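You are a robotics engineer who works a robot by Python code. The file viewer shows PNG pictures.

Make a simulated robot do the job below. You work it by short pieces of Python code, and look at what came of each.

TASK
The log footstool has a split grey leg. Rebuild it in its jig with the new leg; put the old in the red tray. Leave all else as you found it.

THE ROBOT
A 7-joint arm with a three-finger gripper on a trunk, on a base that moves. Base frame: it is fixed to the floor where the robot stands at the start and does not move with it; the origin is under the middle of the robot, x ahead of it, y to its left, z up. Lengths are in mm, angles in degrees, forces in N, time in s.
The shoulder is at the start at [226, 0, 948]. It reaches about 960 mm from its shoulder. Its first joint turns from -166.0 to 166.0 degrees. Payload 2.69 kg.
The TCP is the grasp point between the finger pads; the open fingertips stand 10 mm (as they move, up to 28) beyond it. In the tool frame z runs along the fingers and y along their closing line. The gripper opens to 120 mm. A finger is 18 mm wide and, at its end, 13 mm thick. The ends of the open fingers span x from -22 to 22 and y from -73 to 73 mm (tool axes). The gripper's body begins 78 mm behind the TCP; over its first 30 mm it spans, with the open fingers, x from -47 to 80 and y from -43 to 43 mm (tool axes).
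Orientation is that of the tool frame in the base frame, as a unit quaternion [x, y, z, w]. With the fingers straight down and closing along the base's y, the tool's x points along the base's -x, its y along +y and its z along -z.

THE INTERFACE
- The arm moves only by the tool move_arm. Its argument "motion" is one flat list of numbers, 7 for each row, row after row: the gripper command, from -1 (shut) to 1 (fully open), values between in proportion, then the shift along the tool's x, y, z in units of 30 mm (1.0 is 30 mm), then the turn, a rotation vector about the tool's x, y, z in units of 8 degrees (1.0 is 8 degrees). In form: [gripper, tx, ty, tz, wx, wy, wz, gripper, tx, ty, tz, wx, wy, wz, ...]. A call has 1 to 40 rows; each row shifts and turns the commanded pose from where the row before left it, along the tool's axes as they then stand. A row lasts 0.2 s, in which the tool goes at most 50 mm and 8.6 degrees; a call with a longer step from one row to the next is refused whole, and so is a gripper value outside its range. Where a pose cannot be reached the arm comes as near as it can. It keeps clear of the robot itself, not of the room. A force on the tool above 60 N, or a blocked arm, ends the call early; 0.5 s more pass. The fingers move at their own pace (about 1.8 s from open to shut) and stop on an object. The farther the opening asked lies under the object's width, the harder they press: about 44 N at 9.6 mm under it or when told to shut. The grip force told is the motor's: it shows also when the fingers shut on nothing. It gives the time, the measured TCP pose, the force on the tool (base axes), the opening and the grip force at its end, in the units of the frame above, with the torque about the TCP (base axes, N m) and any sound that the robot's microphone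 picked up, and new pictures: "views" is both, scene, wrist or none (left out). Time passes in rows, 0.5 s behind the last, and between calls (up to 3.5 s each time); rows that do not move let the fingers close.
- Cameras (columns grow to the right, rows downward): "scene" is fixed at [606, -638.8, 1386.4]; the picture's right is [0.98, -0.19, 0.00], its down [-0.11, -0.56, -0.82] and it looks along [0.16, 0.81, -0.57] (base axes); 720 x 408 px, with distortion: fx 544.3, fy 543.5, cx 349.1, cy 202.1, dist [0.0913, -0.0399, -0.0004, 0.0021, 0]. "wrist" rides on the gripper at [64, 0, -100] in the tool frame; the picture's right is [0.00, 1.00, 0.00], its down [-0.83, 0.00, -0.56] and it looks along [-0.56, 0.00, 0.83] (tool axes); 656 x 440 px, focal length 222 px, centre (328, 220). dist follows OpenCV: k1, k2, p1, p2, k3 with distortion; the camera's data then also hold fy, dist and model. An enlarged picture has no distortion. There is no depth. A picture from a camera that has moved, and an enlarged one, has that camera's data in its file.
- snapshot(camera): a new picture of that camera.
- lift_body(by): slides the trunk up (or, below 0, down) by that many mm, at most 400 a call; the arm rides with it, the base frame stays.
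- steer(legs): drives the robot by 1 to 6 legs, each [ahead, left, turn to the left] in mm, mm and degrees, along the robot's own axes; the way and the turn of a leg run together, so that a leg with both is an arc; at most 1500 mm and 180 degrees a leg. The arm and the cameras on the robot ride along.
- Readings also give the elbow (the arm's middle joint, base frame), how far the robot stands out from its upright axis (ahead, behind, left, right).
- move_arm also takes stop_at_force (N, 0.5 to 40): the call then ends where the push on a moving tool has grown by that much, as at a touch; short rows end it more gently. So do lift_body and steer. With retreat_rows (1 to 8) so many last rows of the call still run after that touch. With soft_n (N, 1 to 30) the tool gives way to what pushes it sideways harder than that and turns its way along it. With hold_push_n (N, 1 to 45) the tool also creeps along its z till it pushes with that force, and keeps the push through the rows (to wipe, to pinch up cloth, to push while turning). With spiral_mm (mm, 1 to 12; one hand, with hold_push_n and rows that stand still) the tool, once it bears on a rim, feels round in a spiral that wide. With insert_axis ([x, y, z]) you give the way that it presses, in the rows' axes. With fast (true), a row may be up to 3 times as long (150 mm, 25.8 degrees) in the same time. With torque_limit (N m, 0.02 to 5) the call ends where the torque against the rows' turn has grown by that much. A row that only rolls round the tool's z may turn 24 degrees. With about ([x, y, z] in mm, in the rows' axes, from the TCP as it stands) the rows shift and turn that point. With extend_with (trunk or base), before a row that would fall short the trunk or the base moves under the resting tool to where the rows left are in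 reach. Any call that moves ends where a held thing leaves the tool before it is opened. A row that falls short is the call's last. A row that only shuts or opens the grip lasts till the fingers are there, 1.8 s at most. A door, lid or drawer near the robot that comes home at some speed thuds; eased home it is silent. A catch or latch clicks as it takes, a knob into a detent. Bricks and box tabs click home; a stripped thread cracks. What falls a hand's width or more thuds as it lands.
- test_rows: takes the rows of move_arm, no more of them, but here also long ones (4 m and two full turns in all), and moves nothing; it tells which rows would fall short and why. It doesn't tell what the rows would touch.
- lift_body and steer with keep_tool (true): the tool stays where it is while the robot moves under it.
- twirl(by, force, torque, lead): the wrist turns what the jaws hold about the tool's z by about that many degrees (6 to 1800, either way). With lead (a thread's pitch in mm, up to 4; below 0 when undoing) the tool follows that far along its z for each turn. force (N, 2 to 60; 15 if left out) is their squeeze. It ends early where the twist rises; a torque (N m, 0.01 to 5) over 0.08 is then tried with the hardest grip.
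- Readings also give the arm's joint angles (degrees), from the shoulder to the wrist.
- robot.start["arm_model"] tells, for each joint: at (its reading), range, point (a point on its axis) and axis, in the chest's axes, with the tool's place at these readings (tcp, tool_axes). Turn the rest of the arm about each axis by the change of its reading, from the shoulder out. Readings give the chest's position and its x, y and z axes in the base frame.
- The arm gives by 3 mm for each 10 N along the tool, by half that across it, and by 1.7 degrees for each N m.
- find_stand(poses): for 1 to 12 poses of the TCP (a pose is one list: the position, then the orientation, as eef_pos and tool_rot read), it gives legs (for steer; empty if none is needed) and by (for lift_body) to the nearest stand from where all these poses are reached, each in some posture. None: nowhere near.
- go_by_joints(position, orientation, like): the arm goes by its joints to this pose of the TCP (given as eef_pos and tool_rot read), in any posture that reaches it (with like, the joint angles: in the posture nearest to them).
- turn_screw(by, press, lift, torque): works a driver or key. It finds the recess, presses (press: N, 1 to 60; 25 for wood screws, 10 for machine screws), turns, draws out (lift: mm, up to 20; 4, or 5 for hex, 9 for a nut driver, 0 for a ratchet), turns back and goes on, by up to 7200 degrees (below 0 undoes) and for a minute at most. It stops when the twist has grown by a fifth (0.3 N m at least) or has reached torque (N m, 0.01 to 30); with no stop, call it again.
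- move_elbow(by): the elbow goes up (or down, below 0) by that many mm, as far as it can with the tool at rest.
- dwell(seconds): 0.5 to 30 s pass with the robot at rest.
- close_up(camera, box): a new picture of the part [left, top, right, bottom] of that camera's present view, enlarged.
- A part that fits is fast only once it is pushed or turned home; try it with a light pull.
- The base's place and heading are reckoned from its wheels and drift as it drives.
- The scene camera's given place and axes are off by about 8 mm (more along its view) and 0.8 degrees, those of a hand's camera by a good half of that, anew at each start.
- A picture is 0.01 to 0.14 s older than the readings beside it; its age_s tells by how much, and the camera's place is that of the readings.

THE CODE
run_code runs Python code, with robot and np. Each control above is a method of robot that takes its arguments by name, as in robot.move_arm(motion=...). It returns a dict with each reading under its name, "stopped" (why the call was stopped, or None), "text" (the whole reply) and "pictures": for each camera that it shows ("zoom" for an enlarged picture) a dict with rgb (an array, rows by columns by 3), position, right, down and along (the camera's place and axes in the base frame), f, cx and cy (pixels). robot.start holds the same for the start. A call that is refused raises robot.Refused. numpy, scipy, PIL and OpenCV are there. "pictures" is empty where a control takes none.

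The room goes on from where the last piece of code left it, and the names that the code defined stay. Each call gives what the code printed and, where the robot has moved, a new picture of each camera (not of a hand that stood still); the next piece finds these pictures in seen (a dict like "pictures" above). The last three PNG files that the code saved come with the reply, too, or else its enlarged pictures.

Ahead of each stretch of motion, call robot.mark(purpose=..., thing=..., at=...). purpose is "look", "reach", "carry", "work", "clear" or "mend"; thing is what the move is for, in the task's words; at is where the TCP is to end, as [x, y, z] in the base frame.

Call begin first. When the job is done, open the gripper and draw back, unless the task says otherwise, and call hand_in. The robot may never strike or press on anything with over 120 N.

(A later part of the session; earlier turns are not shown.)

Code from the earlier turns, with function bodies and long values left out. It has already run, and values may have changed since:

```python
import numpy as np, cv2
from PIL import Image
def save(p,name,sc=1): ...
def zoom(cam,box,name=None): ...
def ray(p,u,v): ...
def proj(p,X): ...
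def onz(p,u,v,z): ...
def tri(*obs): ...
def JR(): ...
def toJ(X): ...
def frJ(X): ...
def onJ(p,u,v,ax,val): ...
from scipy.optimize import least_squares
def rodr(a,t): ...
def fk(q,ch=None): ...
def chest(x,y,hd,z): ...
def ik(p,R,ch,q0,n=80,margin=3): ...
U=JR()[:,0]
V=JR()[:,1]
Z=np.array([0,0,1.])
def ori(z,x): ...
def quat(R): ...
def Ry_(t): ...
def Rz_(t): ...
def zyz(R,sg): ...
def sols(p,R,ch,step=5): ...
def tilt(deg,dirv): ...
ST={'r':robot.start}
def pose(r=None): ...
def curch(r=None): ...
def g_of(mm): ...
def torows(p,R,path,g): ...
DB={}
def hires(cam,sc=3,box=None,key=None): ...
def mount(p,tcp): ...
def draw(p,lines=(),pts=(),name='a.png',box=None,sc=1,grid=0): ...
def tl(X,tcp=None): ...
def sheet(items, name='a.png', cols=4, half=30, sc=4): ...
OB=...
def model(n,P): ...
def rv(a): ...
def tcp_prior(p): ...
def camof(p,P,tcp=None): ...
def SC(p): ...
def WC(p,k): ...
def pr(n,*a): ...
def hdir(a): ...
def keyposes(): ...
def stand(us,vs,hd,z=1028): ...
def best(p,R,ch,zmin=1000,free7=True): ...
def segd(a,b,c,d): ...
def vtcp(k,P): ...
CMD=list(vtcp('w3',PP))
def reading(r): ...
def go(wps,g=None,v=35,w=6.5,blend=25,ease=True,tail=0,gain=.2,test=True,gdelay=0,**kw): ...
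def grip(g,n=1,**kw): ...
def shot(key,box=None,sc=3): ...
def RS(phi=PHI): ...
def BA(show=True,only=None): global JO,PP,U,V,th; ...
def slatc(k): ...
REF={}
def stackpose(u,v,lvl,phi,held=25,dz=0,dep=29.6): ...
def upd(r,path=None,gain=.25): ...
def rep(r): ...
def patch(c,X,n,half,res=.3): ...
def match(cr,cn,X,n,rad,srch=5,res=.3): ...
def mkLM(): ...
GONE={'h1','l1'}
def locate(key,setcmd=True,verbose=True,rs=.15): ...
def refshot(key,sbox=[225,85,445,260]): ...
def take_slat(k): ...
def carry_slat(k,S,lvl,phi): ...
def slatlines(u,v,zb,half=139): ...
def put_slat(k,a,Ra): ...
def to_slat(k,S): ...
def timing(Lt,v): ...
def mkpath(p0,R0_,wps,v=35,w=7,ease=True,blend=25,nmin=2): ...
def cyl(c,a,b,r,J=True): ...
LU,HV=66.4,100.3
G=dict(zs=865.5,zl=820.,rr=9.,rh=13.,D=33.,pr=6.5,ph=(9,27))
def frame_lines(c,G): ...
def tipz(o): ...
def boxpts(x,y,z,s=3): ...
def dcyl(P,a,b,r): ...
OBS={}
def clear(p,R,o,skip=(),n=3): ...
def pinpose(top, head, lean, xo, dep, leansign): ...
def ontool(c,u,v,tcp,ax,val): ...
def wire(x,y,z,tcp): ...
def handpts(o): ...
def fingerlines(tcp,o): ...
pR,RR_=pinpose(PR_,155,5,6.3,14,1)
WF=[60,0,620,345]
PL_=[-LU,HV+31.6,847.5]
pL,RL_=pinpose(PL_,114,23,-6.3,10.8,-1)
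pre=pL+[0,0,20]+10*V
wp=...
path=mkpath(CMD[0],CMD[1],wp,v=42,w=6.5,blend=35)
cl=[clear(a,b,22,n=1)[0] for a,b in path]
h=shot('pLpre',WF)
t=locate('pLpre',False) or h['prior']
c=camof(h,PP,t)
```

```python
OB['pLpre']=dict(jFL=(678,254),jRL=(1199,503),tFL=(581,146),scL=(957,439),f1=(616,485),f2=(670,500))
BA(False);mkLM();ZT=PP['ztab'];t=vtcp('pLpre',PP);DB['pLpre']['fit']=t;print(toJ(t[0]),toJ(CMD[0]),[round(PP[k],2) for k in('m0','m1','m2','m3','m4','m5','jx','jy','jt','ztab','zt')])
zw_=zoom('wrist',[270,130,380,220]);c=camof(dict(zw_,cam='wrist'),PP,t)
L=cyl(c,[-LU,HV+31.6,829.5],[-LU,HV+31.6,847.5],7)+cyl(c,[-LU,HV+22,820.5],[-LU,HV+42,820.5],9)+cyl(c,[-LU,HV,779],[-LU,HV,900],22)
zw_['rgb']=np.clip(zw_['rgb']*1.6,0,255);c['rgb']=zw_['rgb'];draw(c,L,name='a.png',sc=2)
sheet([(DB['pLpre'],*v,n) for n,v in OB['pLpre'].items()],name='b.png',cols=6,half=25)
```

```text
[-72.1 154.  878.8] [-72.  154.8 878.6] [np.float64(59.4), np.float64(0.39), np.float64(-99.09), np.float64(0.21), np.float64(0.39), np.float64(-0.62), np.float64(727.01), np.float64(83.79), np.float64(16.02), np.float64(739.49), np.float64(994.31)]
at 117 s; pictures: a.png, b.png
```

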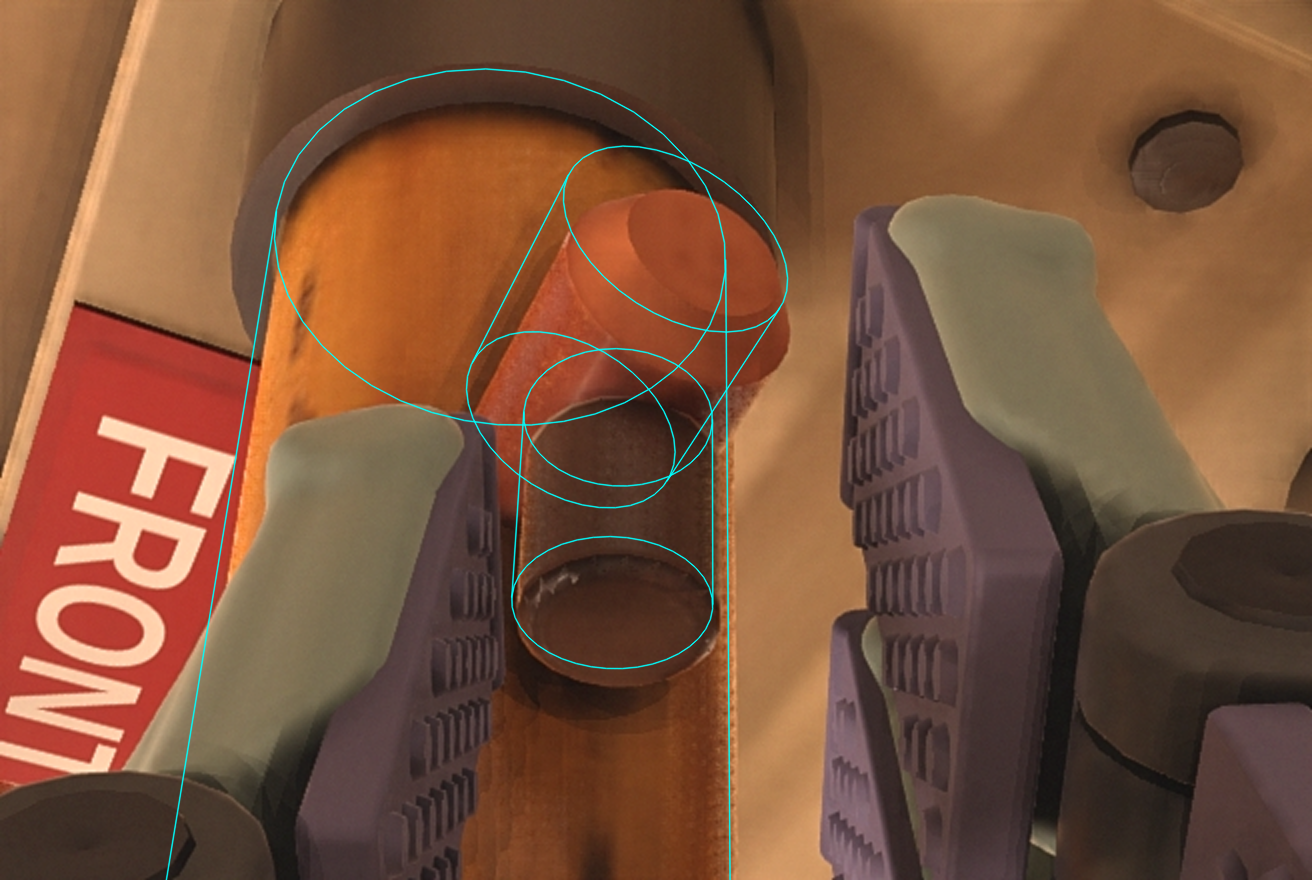

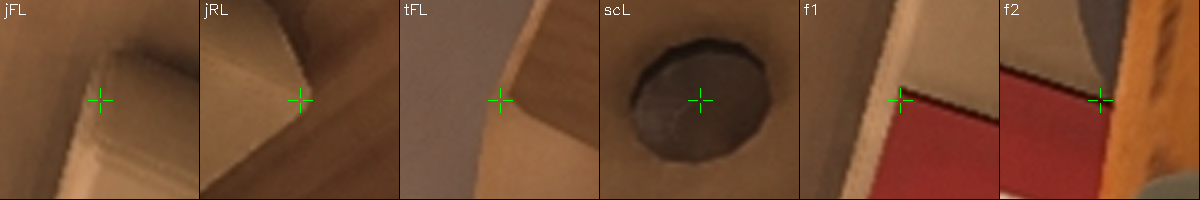

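```python
OB['pLpre'].update(jFL=(677.5,265),jRL=(1200.5,503),tFL=(583.5,144.5),f1=(616.5,484),f2=(671,500),scL=(957.3,440));OB['w0'].pop('jFL',0)
BA(True);mkLM();ZT=PP['ztab'];t=vtcp('pLpre',PP);DB['pLpre']['fit']=t;print(toJ(t[0]),toJ(CMD[0]))
c=camof(dict(zw_,cam='wrist'),PP,t)
print('top',onJ(c,618/2,620/2,0,-LU),onJ(c,618/2,620/2,2,847.5),onJ(c,618/2,620/2,1,HV+31.6))
print('tip',onJ(c,703/2,253/2,0,-LU),onJ(c,703/2,253/2,2,820.5))
L=cyl(c,[-LU,HV+31.6,829.5],[-LU,HV+31.6,847.5],7)+cyl(c,[-LU,HV+22,820.5],[-LU,HV+39,820.5],9)+cyl(c,[-LU,HV,779],[-LU,HV,900],22)
draw(c,L,name='a.png',sc=2)
```

```text
m0=59.40(0.30) m1=0.44(0.25) m2=-98.91(0.84) m3=0.18(0.08) m4=0.37(0.09) m5=-0.58(0.09) s0=615.30(1.79) s1=-642.16(1.71) s2=1386.85(1.48) s3=-0.03(0.08) s4=0.15(0.12) s5=-0.29(0.08) jx=727.08(0.51) jy=83.57(0.51) jt=16.00(0.13) ztab=739.26(1.10) jh=15.39(0.70) ju=103.96(0.38) jv=139.29(0.40) zt=994.41(0.77) pitch=45.87(0.13) hv=100.20(0.26) ty=60.71(0.29) tz=9.41(0.72) tw=9.07(0.14) scv=125.11(0.41) sch=1.49(0.48) fu0=-102.79(0.34) fu1=-74.17(0.39) fv=55.05(0.19) tu=-133.81(0.54) tv=150.17(0.57) bAu=79.08(0.57) bAv=-277.65(0.73) bBu=93.58(0.61) bBv=-319.26(0.80) bCu=37.57(0.53) bCv=-292.09(0.74) bDu=52.12(0.56) bDv=-333.80(0.82) bh=23.84(0.88) tv2=-757.69(3.63) nlt_0=5.35(3.02) nlt_1=-504.99(5.34) nlt_2=952.66(2.89) ex=0.38(0.86) ey=1.89(0.86) et=-0.04(0.14) ty50=25.45(0.18) tz50=27.02(0.72) zp=993.68(0.80) zb=974.28(0.86) lu=66.01(0.23) pdu=-0.90(0.28) pdv=0.21(0.33) bprep0=0.36(0.50) bprep1=0.30(0.54) bprep2=0.53(0.45) bprep3=-0.07(0.09) bprep4=0.05(0.09) bprep5=0.01(0.08) pLprep0=-0.12(0.53) pLprep1=0.44(0.60) pLprep2=-0.04(0.58) pLprep3=-0.06(0.12) pLprep4=0.03(0.12) pLprep5=-0.11(0.12)
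w2 {'jFL': (2.9, -1.1)} [-0.56, 0.29, 0.0, 0.07, -0.01, -0.06]
w1 {'jFL': (-2.7, -0.1)} [0.29, -0.07, -0.5, -0.07, 0.04, -0.03]
s2 {'jFRb': (-0.9, 2.6), 'jRRb': (-1.9, 1.2), 'f4': (-3.4, 1.0)} [0.0, 0.0, 0.0, 0.0, 0.0, 0.0]
w0 {} [0.24, -0.19, 0.33, 0.05, -0.07, 0.01]
w3 {'jFR': (2.2, -0.3), 'f3': (-2.4, -0.7)} [-0.34, -0.09, -0.29, 0.09, -0.07, 0.08]
w4 {} [0.02, -0.72, -0.07, 0.04, 0.02, 0.05]
bpre {'pL4': (-1.5, 2.4)} [0.36, 0.3, 0.53, -0.07, 0.05, 0.01]
bpreS {} [0.0, 0.0, 0.0, 0.0, 0.0, 0.0]
pLpre {'jFL': (-2.3, 0.1), 'tFL': (-1.9, 0.5), 'f1': (-0.3, -2.7), 'f2': (19.5, 5.5)} [-0.12, 0.44, -0.04, -0.06, 0.03, -0.11]
tool {3: (-1.9, 2.4), 5: (-0.4, 2.9)} [0.0, 0.0, 0.0, 0.0, 0.0, 0.0]
tool50 {5: (0.3, -3.4), 6: (3.2, -2.8), 7: (-2.5, 1.1)} [0.0, 0.0, 0.0, 0.0, 0.0, 0.0]
[-72.3 154.3 878.8] [-72.1 155.  878.6]
top [-66.4 132.8 849.3] [-65.6 130.9 847.5] [-66.  131.9 848.4]
tip [-66.4 146.5 826.4] [-64.3 142.  820.5]
at 117 s; pictures: a.png
```

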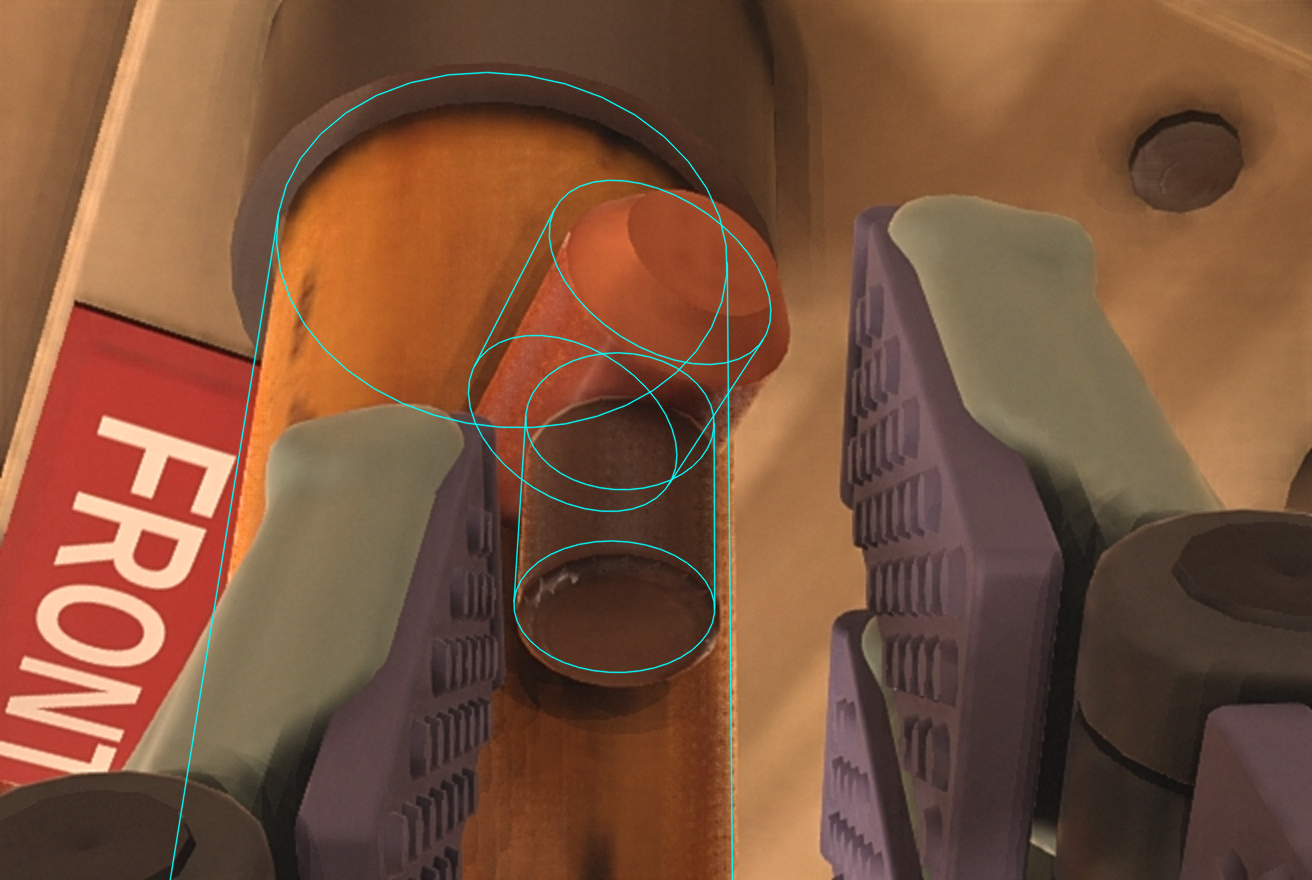

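```python
OB['pLpre'].pop('f2');CMD[0]=t[0].copy()
PL_=[-65.8,131.5,848.];pL,RL_=pinpose(PL_,114,23,-6.3,10.5,-1)
robot.mark(purpose='reach',thing='pin of the front rail',at=pL.tolist())
r=go([(pL-12*RL_[:,2],RL_),(pL,RL_)],v=6,blend=3,stop_at_force=4,gain=0)
if not r['stopped']:
    r=grip(g_of(8.5),1)
h=shot('pLgrip',WF);locate('pLgrip',False);zw_=zoom('wrist',[270,130,380,220]);DB['pLgripZ']=zw_;Image.fromarray(np.clip(zw_['rgb']*1.6,0,255).astype(np.uint8)).save('a.png')
```

```text
t 118.2  J [-71.5 142.3 858.9] FJ [-0.3  0.6 -0.8] T [0.0, 0.01, 0.03] open 21.3 gf 0.1 q [-8, 109, -101, 92, 96, -98, 146] elbJ [-203. -119. 1132.]
   read-cmd (J axes) [-0.1 -2.  -0.5] rot [-0.08, 0.24, -0.15]
t 119.0  J [-71.7 142.4 859. ] FJ [0.5 0.9 0.3] T [-0.01, -0.02, 0.01] open 14.3 gf 21.3 q [-8, 109, -101, 92, 96, -98, 146] elbJ [-203. -119. 1132.]
    ['mean force: [0.11, 0.21, 0.13]']
locate pLgrip J [-71.4 144.8 857.3] fit-cmd [ 0.1  0.5 -2.1] rot [-0.06, 0.16, -0.14] sd [0.62, 1.21, 1.16] F0(0.1) F1(0.2) F2(0.1)
at 119 s; pictures: scene, wrist, a.png
```

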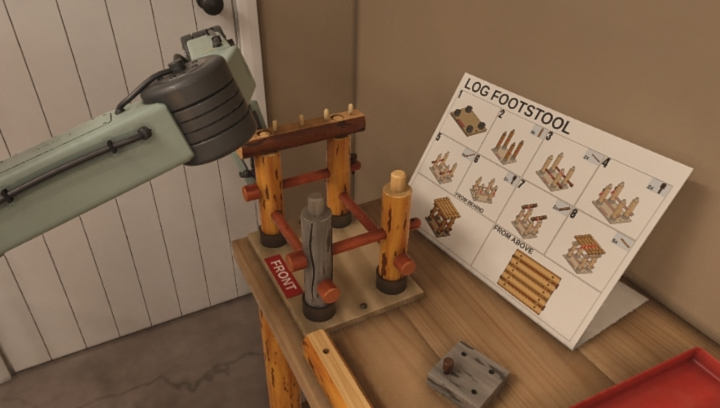

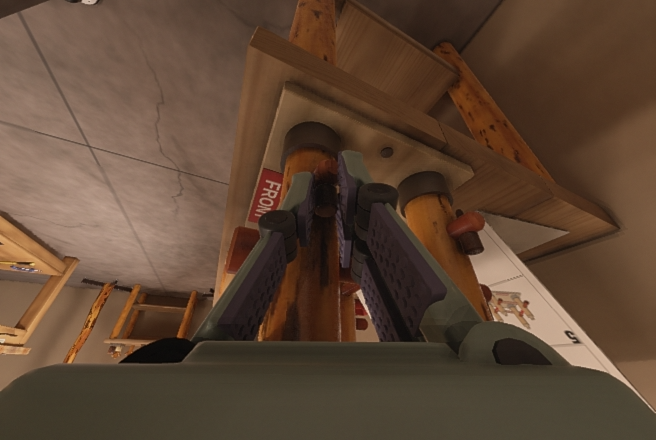

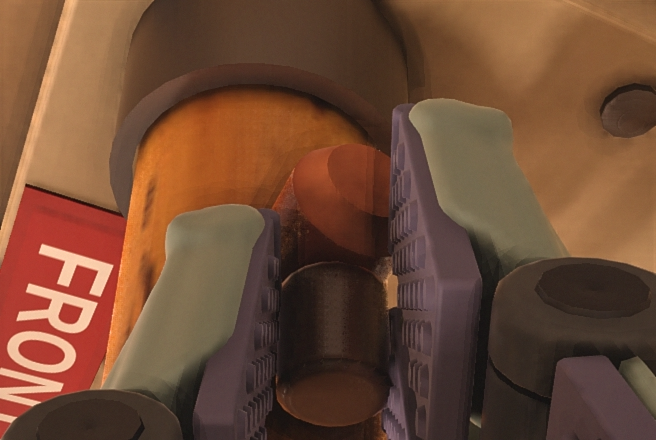

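```python
def bright(p,name='a.png',k=1.6,sc=1):
    im=np.clip(np.asarray(p['rgb']).astype(float)*k,0,255).astype(np.uint8)
    if sc!=1:im=cv2.resize(im,None,fx=sc,fy=sc,interpolation=cv2.INTER_CUBIC)
    Image.fromarray(im).save(name)
REF['pL']=(CMD[0].copy(),CMD[1].copy())
robot.mark(purpose='carry',thing='pin of the front rail',at=(pL+[0,0,33]).tolist())
r=go([(pL+[0,0,33],RL_)],v=7,stop_at_force=10,gain=0)
h=shot('pLup',WF);locate('pLup',False);zw_=zoom('wrist',[270,130,380,220]);DB['pLupZ']=zw_;bright(zw_,sc=2)
```

```text
t 120.8  J [-72.2 143.  891.2] FJ [-1.  -0.3  1.5] T [-0.01, 0.01, 0.05] open 14.3 gf 21.2 q [-7, 110, -98, 91, 98, -101, 145] elbJ [-205. -117. 1146.]
   read-cmd (J axes) [-0.7 -1.3 -1.2] rot [-0.08, 0.24, -0.15]
locate pLup J [-72.2 145.  890.2] fit-cmd [-0.7  0.8 -2.3] rot [-0.05, 0.18, -0.14] sd [0.62, 1.09, 1.21] F0(0.1) F1(0.2) F2(0.1)
at 121 s; pictures: scene, wrist, a.png
```

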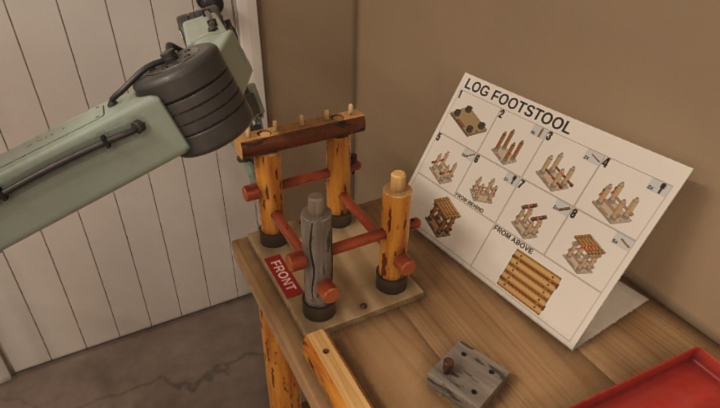

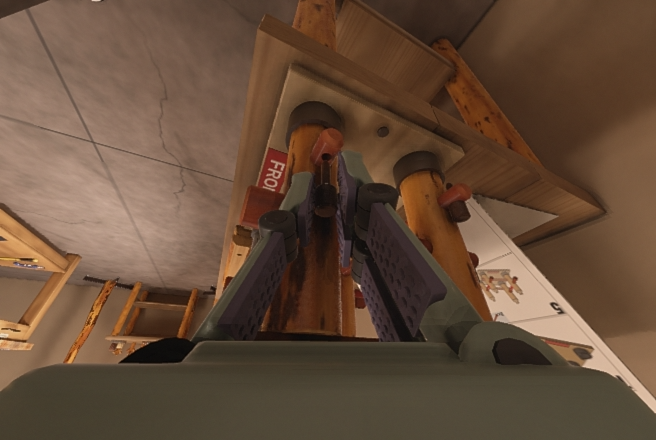

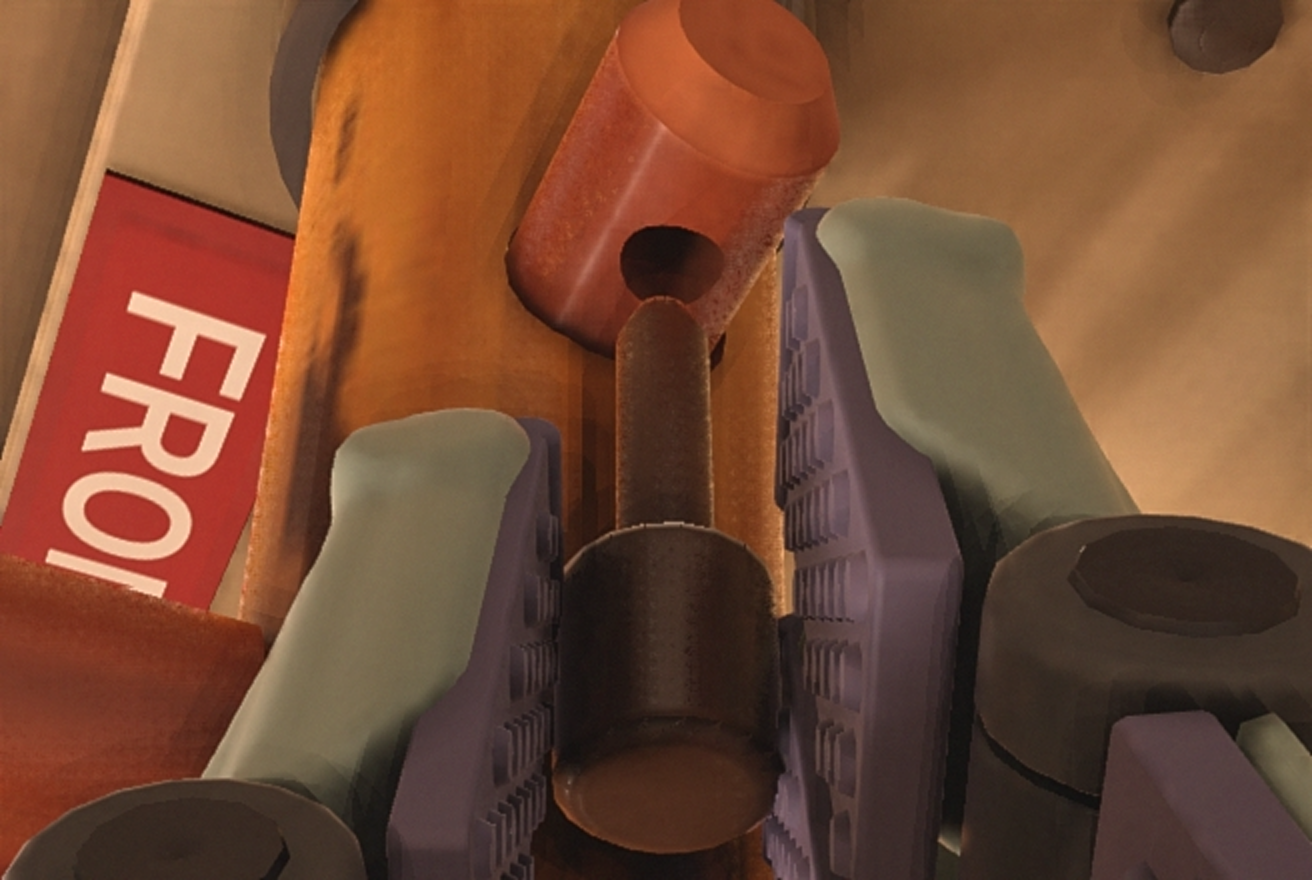

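```python
zbk=ZT+PP['bh']
bL,RbL=pinpose([PP['bBu'],PP['bBv'],zbk+17.5],150,23,-6.3,10.5,-1)
wp=[(CMD[0]+[0,0,35]+40*V-15*U,RL_),(frJ([-185,160,1020]),ori(tilt(22,-hdir(116)),hdir(116))),(frJ([-185,-60,1050]),ori(tilt(20,-hdir(130)),hdir(130))),(frJ([-40,-280,1000]),RbL),(bL+[0,0,90],RbL),(bL+[0,0,31.5],RbL)]
path=mkpath(CMD[0],CMD[1],wp,v=40,w=6.5,blend=30);cl=[clear(a,b,14,n=1)[0] for a,b in path];print([c[0] for c in cl])
cp=[min(dcyl(toJ(a+b@[-6.3,0,21]-[0,0,38])[None],*c)[0] for c in OBS.values()) for a,b in path];print(np.round(cp))
if min(c[0] for c in cl[2:])>20 and min(cp[2:])>20:
    robot.mark(purpose='carry',thing='pin of the front rail',at=bL.tolist())
    r=go(wp,v=40,blend=30,gain=0)
```

```text
[7.3, 23.6, 35.4, 28.0, 33.8, 48.7, 49.7, 57.6, 71.9, 93.5, 106.6, 88.7, 68.6, 57.7, 55.4, 70.2, 93.0, 121.8, 123.0, 114.8, 111.5, 115.9, 106.3, 79.2, 61.8, 54.0, 51.7]
[ 16.  36.  51.  56.  53.  64.  66.  67.  82. 110. 112.  94.  72.  62.
  68.  88. 117. 150. 174. 176. 168. 169. 174. 176. 179. 180. 181.]
t 126.7  J [  81.6 -312.7  821.3] FJ [-0.2  0.3 -0.6] T [0.0, -0.01, -0.04] open 14.3 gf 21.1 q [44, 88, -86, 86, 68, -81, 57] elbJ [-335. -397. 1016.]
   read-cmd (J axes) [ 0.1 -0.4 -2.2] rot [-0.02, -0.02, 0.08]
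at 127 s; pictures: scene, wrist
```

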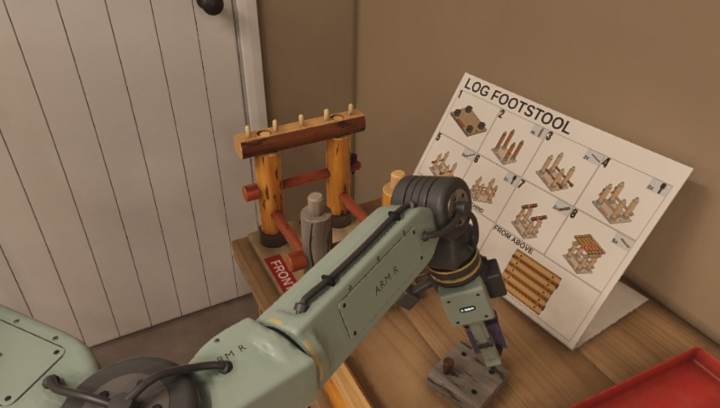

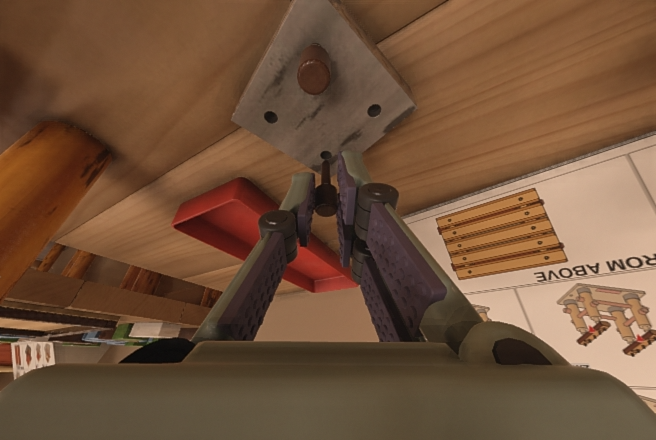

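```python
h=shot('pLblk',WF)
zw_=zoom('wrist',[270,110,380,220]);bright(zw_,'a.png',1.3,2)
zz=zoom('scene',[455,335,515,395]);bright(zz,'b.png',1.3,2)
```

```text
at 127 s; pictures: a.png, b.png
```

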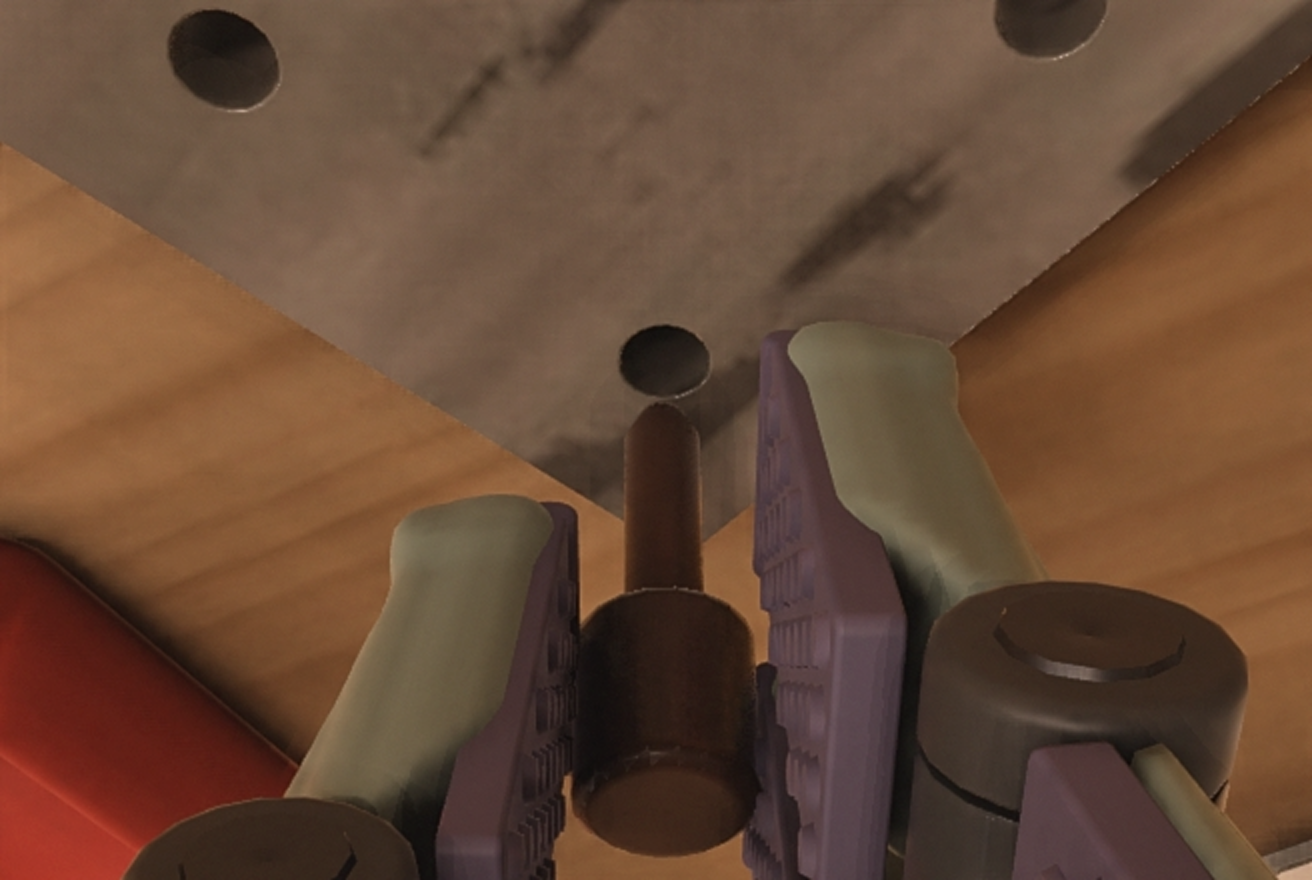

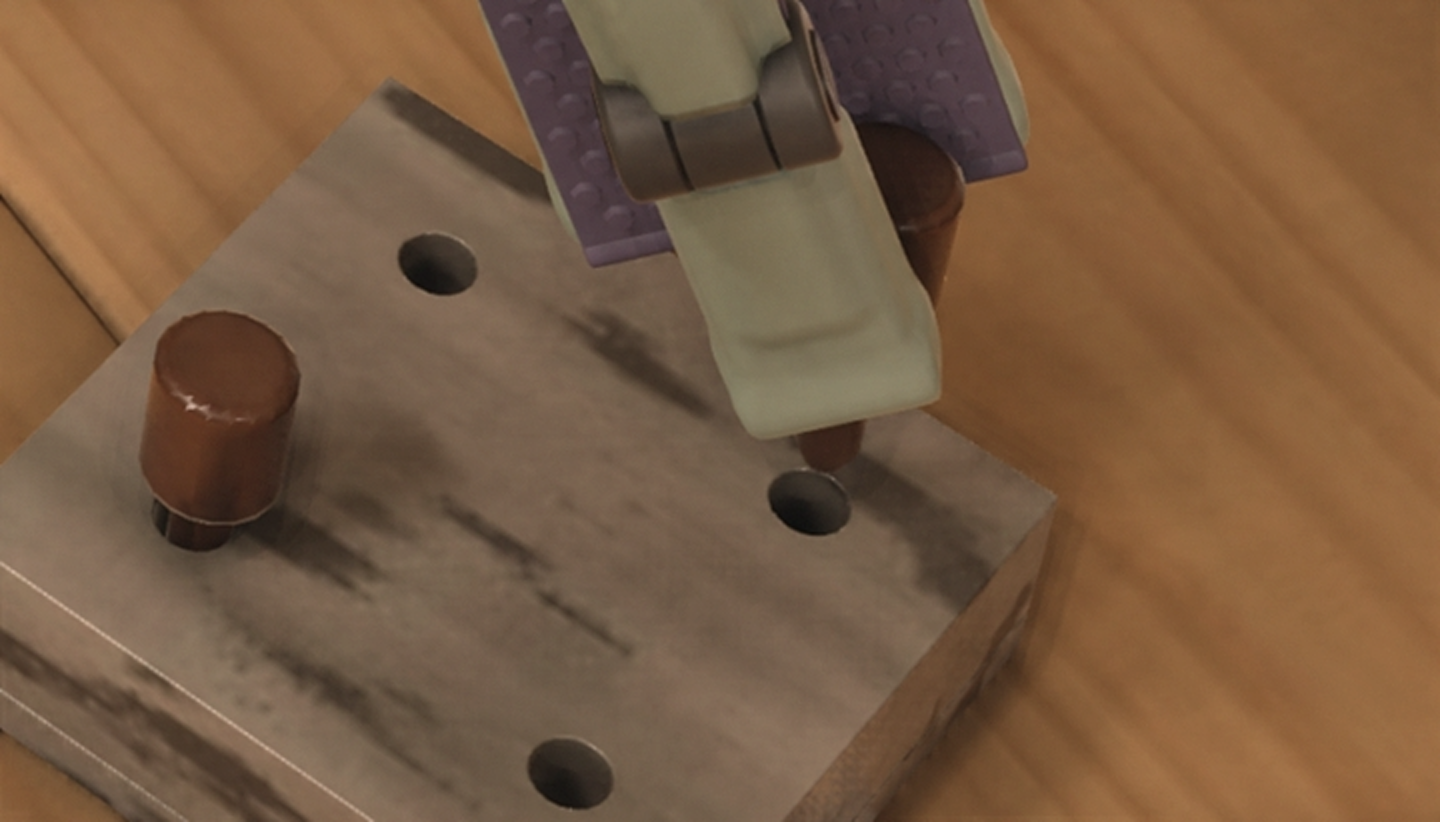

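```python
def reloff(X,*views):
    # views: (cam, uv_tip, uv_hole); offset of tip from hole X, from picture differences
    f=lambda d:np.concatenate([(proj(c,X+d)[0]-proj(c,X)[0])-(np.array(a)-np.array(b)) for c,a,b in views])
    s=least_squares(f,np.zeros(3));return s.x,np.round(s.fun,1)
cw=camof(dict(zw_,cam='wrist'),PP,h['prior']);cs=SC(zz);X=frJ(model('bB',PP))
d,e=reloff(X,(cw,(331,207.5),(332.5,180.5)),(cs,(414.5,227.5),(404.5,250.5)));print(d@JR(),e)
c0=CMD[0]-[d[0],d[1],0]
r=go([(c0-[0,0,2],RbL),(c0-[0,0,d[2]+20],RbL)],v=4,blend=0,ease=False,stop_at_force=4,gain=0)
print(c0[2]-CMD[0][2]-d[2])
zz=zoom('scene',[455,335,515,395],'b.png')
```

```text
[ 0.6 -0.4  6.7] [ 0.9  1.6 -1.5  1.6]
t 128.9 STOP:stopped in row 7: the force on the tool changed by as much a J [  79.1 -312.6  797.9] FJ [-1.6  0.2  0.4] T [0.02, -0.01, -0.01] open 14.3 gf 21.0 q [44, 86, -87, 87, 66, -80, 58] elbJ [-339. -397. 1000.]
   read-cmd (J axes) [-1.8 -0.7  0. ] rot [-0.02, -0.02, 0.08]
18.91993747566284
at 129 s; pictures: scene, wrist, b.png
```

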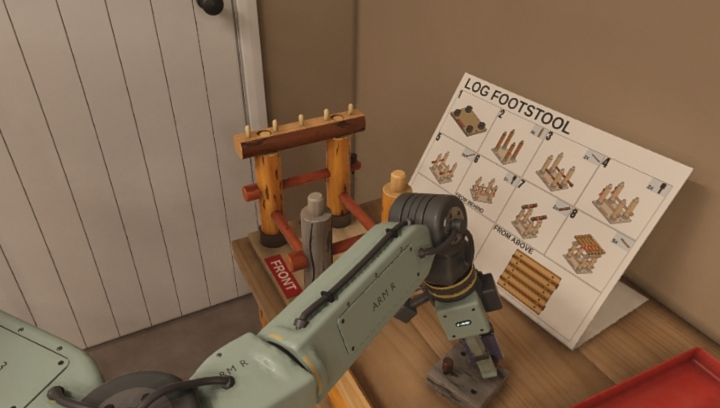

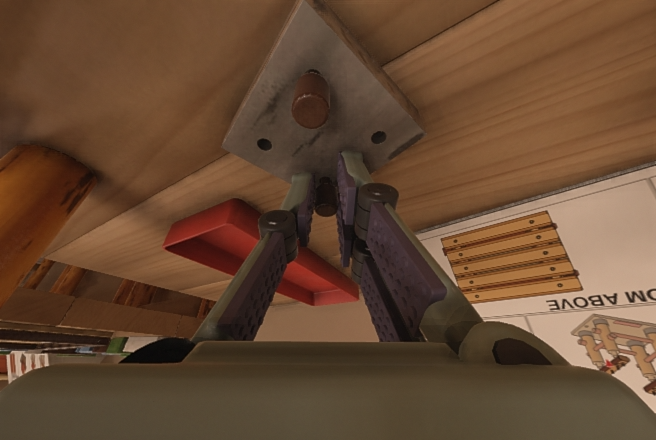

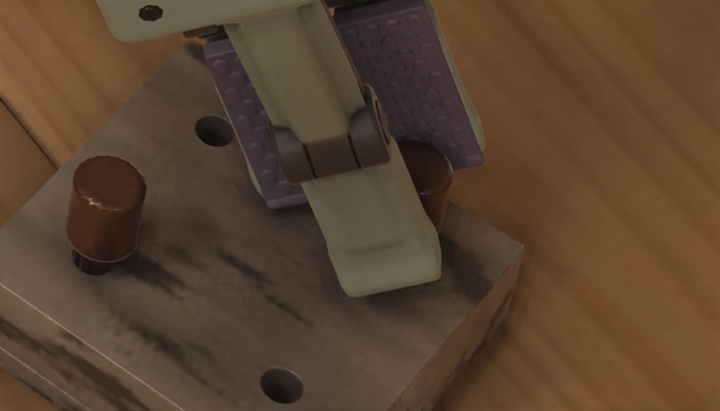

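```python
OBS['longF']=([-LU,-HV-22,821.5],[-LU,HV+46,821.5],9)
def railpose(headc,out,pitch,side,xo=-8.5,d=7):
    # headc: J coords of the head's centre; out: unit vector from tip to head (base axes)
    R=ori(tilt(pitch,-out),out);R=rodr(out,np.radians(side))@R
    return frJ(headc)-xo/np.cos(np.radians(pitch))*out-R[:,2]*(tipz(28)-d),R
cz=curch()
for pitch,side in[(12,0),(15,0),(10,15),(10,-15),(6,22),(6,-22)]:
    p,R=railpose([-LU-33,-HV,866],-U,pitch,side)
    print(pitch,side,clear(p,R,28,skip=('shortR','sheadR'),n=2),toJ(p-235*R[:,2]))
    for zc in(1028,950,900,850,800):
        ch=(np.r_[cz[0][:2],zc],cz[1]);o=[]
        for s_ in(0,100,160,208):
            s=best(p-s_*U,R,ch,zmin=800,free7=False);o.append(None if s is None else (round(s[10]),round(s[3]),round(s[9])))
        print('    ',zc,o)
```

```text
12 0 [(1.4, 'finger', 'legFR'), (7.1, 'body', 'tenFR')] [-161.1 -100.3 1115.5]
     1028 [(22, 125, 1091), (5, 142, 1209), None, None]
     950 [(20, 120, 1037), (10, 137, 1107), (1, 146, 1147), None]
     900 [(17, 116, 1015), (15, 132, 1026), (7, 140, 1081), (1, 146, 1107)]
     850 [(14, 111, 991), (13, 126, 1002), (13, 134, 993), (8, 139, 1023)]
     800 [(10, 104, 966), (9, 119, 976), (9, 126, 968), (10, 131, 972)]
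15 0 [(1.4, 'finger', 'legFR'), (11.2, 'link', 'legFR')] [-174.2 -100.3 1112.4]
     1028 [(20, 127, 1112), (2, 145, 1209), None, None]
     950 [(22, 123, 1037), (8, 139, 1107), None, None]
     900 [(18, 118, 1014), (13, 134, 1044), (5, 142, 1095), None]
     850 [(14, 113, 991), (14, 128, 986), (11, 136, 1007), (7, 140, 1033)]
     800 [(10, 107, 966), (10, 121, 962), (11, 128, 968), (11, 133, 971)]
10 15 [(0.7, 'finger', 'legFR'), (6.0, 'body', 'tenFR')] [-152.3  -35.3 1108.6]
     1028 [(18, 123, 1118), (7, 140, 1180), None, None]
     950 [(13, 118, 1084), (12, 135, 1086), (3, 144, 1137), None]
     900 [(10, 114, 1059), (9, 130, 1062), (8, 138, 1075), (3, 144, 1101)]
     850 [(6, 109, 1032), (6, 124, 1035), (5, 132, 1046), (6, 138, 1042)]
     800 [(2, 103, 1003), (2, 118, 1006), (1, 125, 1016), (2, 130, 1011)]
10 -15 [(1.6, 'finger', 'legFR'), (3.3, 'link', 'legFR')] [-152.3 -165.3 1108.6]
     1028 [(24, 123, 1073), (7, 140, 1186), None, None]
     950 [(27, 118, 998), (12, 135, 1080), (3, 144, 1134), None]
     900 [(23, 114, 977), (17, 130, 1015), (8, 139, 1065), (3, 144, 1102)]
     850 [(20, 109, 955), (20, 125, 958), (15, 132, 988), (9, 138, 1024)]
     800 [(16, 103, 933), (16, 118, 936), (16, 125, 936), (17, 130, 934)]
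6 22 [(0.0, 'finger', 'legFR'), (9.3, 'body', 'tenFR')] [-134.6   -5.3 1101.2]
     1028 [(15, 118, 1145), (11, 136, 1167), (1, 146, 1222), None]
     950 [(9, 114, 1109), (8, 131, 1115), (7, 140, 1112), (0, 147, 1162)]
     900 [(5, 110, 1066), (5, 127, 1089), (6, 136, 1087), (5, 142, 1084)]
     850 [(2, 105, 1038), (1, 122, 1060), (2, 130, 1058), (1, 135, 1055)]
     800 [None, None, None, None]
6 -22 [(-0.3, 'link', 'legFR'), (0.2, 'finger', 'legFR')] [-134.6 -195.3 1101.2]
     1028 [(28, 119, 1051), (11, 136, 1162), (1, 146, 1226), None]
     950 [(29, 115, 996), (15, 132, 1075), (6, 141, 1112), None]
     900 [(25, 111, 973), (20, 127, 992), (11, 136, 1043), (5, 142, 1085)]
     850 [(20, 106, 951), (22, 122, 935), (17, 130, 965), (11, 136, 1004)]
     800 [(17, 100, 915), (18, 116, 914), (19, 123, 913), (18, 129, 911)]
at 129 s; pictures: none, as the robot has not moved
```

```python
T={}
T['srA']=railpose([-LU-33,-HV,866],-U,12,-8);T['srB']=railpose([-LU-33-208,-HV,866],-U,12,-8);T['srS']=railpose([-20,-200,753],-U,12,0)
T['lrA']=railpose([-LU,-HV-33,821.5],-V,18,0);T['lrB']=railpose([-LU,-HV-33-277,821.5],-V,18,0);T['lrS']=railpose([-45,-425,753],-V,18,0)
T['olegT']=(frJ([-80,-100,910]),ori(tilt(45,U),-U));T['olegTu']=(frJ([-80,-100,990]),ori(tilt(45,U),-U));T['olegT2']=(frJ([-66,-115,910]),ori(tilt(45,V),-V));T['olegT2u']=(frJ([-66,-115,990]),ori(tilt(45,V),-V))
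T['tray']=(frJ([150,-465,780]),ori(tilt(45,U),U));T['nleg']=(frJ([5,-505,915]),ori(-Z,-U));T['nlegu']=(frJ([5,-505,975]),ori(-Z,-U));T['legin']=(frJ([-66,-100,975]),ori(-Z,-U))
T['pL']=(pL,RL_);T['pLu']=(frJ([-185,0,1040]),RL_);T['pR']=(pR+[0,0,33],RR_);T['blk']=(bL+[0,0,40],RbL)
for zc in(1028,930,850):
    ch=(np.r_[cz[0][:2],zc],cz[1]);o=[]
    for k,(p,R) in T.items():
        s=best(p,R,ch,zmin=800);o.append('%s:%s'%(k,None if s is None else 'm%d j7 %d e%s'%(s[10],s[6],np.round(toJ(s[7:10])).astype(int).tolist())))
    print(zc,' | '.join(o))
```

```text
1028 srA:m22 j7 58 e[-384, -420, 1093] | srB:None | srS:m35 j7 43 e[-370, -419, 1018] | lrA:m31 j7 -51 e[-368, -418, 1034] | lrB:m25 j7 -94 e[-423, -440, 1077] | lrS:m30 j7 -99 e[-394, -431, 1044] | olegT:m5 j7 87 e[-415, -401, 1186] | olegTu:m9 j7 76 e[-433, -409, 1185] | olegT2:m36 j7 -60 e[-390, -429, 1014] | olegT2u:m31 j7 -55 e[-377, -423, 1039] | tray:m58 j7 170 e[-366, -387, 895] | nleg:m19 j7 -14 e[-333, -384, 1108] | nlegu:m15 j7 -18 e[-320, -362, 1139] | legin:m15 j7 50 e[-315, -354, 1148] | pL:m15 j7 146 e[-202, -116, 1136] | pLu:m2 j7 147 e[-287, -270, 1218] | pR:m16 j7 47 e[-220, -217, 1133] | blk:m33 j7 57 e[-335, -397, 1031]
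930 srA:m23 j7 57 e[-372, -410, 1010] | srB:None | srS:m28 j7 42 e[-370, -416, 971] | lrA:m24 j7 -50 e[-364, -411, 986] | lrB:m18 j7 -93 e[-419, -429, 1023] | lrS:m22 j7 -98 e[-396, -427, 991] | olegT:m10 j7 73 e[-429, -412, 1076] | olegTu:m18 j7 64 e[-393, -411, 1043] | olegT2:m30 j7 -54 e[-375, -421, 951] | olegT2u:m25 j7 -51 e[-364, -409, 996] | tray:m49 j7 173 e[-355, -397, 840] | nleg:m11 j7 -23 e[-301, -337, 1056] | nlegu:None | legin:m8 j7 47 e[-320, -331, 1096] | pL:m9 j7 142 e[-217, -117, 1078] | pLu:None | pR:m7 j7 39 e[-220, -163, 1074] | blk:m26 j7 54 e[-332, -390, 983]
850 srA:m16 j7 55 e[-371, -394, 974] | srB:m8 j7 58 e[-570, -421, 1021] | srS:m22 j7 40 e[-369, -408, 931] | lrA:m18 j7 -50 e[-360, -397, 948] | lrB:m11 j7 -95 e[-408, -407, 988] | lrS:m16 j7 -99 e[-390, -411, 957] | olegT:m18 j7 64 e[-393, -411, 963] | olegTu:m17 j7 59 e[-367, -390, 978] | olegT2:m25 j7 -51 e[-364, -409, 916] | olegT2u:m18 j7 -50 e[-353, -387, 964] | tray:m43 j7 174 e[-342, -398, 804] | nleg:None | nlegu:None | legin:m1 j7 43 e[-320, -302, 1051] | pL:m3 j7 136 e[-235, -108, 1033] | pLu:None | pR:None | blk:m20 j7 50 e[-322, -375, 930]
at 129 s; pictures: none, as the robot has not moved
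```

```python
REF['pLput']=(CMD[0].copy(),CMD[1].copy())
robot.mark(purpose='clear',thing='pin of the front rail',at=(CMD[0]+[0,0,60]).tolist())
grip(g_of(21),1);shot('pLput',WF);DB['pLputS']=zoom('scene',[455,335,515,395])
sA,RsA=railpose([-LU-33,-HV,866],-U,12,0,d=8);pre=sA-30*RsA[:,2]-4*U
wp=[(CMD[0]-25*RbL[:,2]+[0,0,45],RbL),(frJ([-70,-270,930]),ori(tilt(16,-hdir(165)),hdir(168))),(frJ([-150,-170,945]),RsA),(pre+[0,0,18]-12*U,RsA),(pre,RsA)]
path=mkpath(CMD[0],CMD[1],wp,v=40,w=6.5,blend=25);cl=[clear(a,b,36,n=1)[0] for a,b in path];print([c[0] for c in cl])
if min(c[0] for c in cl[:-5])>18:
    robot.mark(purpose='reach',thing='right side rail',at=pre.tolist())
    r=go(wp,g=g_of(36),gdelay=3,v=40,blend=25,gain=0)
    r=robot.lift_body(by=-185,keep_tool=True);rep(r);print(r['chest position']);ST['r']=r;print((pose()[0]-CMD[0])@JR())
Image.new('RGB',(8,8)).save('a.png')
```

```text
t 129.4  J [  79.  -312.8  798.4] FJ [-1.1 -0.2  0.5] T [0.01, 0.04, 0.02] open 21.4 gf 0.1 q [44, 86, -87, 87, 66, -80, 58] elbJ [-338. -394. 1001.]
    ['mean force: [0.16, -0.01, 0.92]']
[36.6, 64.0, 95.7, 108.5, 109.1, 105.4, 102.6, 80.4, 56.5, 42.1, 26.5, 19.7, 16.8, 13.0, 11.9]
t 132.7  J [-122.1 -101.2  914.5] FJ [0. 0. 0.] T [-0.02, -0.01, 0.01] open 36.0 gf 0.0 q [47, 96, -73, 125, 94, -95, 64] elbJ [-355. -405. 1069.]
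   read-cmd (J axes) [ 0.2 -0.9  0.5] rot [-0.01, -0.18, 0.17]
t 136.1  J [-122.3 -100.5  916. ] FJ [-0.6  0.6  0. ] T [-0.05, -0.02, 0.0] open 36.0 gf 0.0 q [43, 110, -56, 107, 111, -108, 58] elbJ [-349. -370.  983.]
[129.7, -167.2, 840.4]
[-0.  -0.2  2. ]
at 136 s; pictures: scene, wrist, a.png
```

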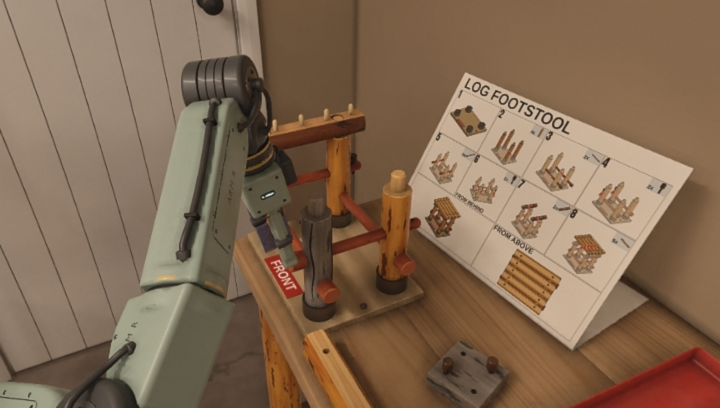

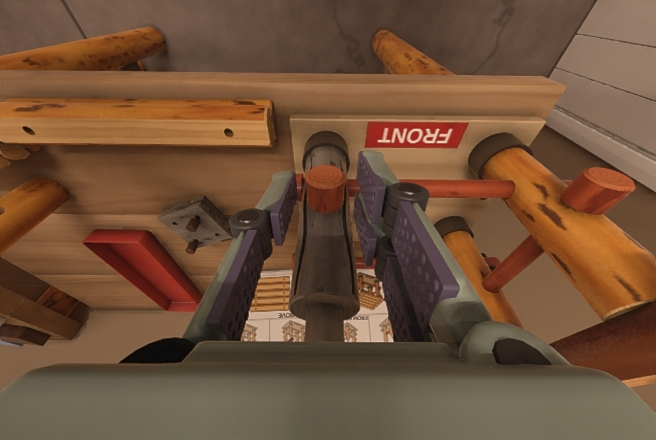

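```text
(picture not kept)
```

```python
G['zl']=821.5;GONE|={'bB','bC'}
h=shot('srpre',WF);t=locate('srpre',False) or h['prior'];c=camof(h,PP,t);draw(c,frame_lines(c,G),name='a.png')
zz=zoom('scene',[260,200,350,290]);cs=SC(zz);draw(cs,fingerlines(t,ST['r']['opening']),name='b.png',sc=2)
```

```text
locate srpre J [-121.8  -99.3  914.2] fit-cmd [0.5 1.  0.2] rot [-0.11, -0.09, 0.03] sd [0.33, 0.56, 0.48] F0(0.2) F1(0.1) F2(0.1) F3(0.2) bA(0.9) bD(0.8) S8(0.2)
at 136 s; pictures: a.png, b.png
```

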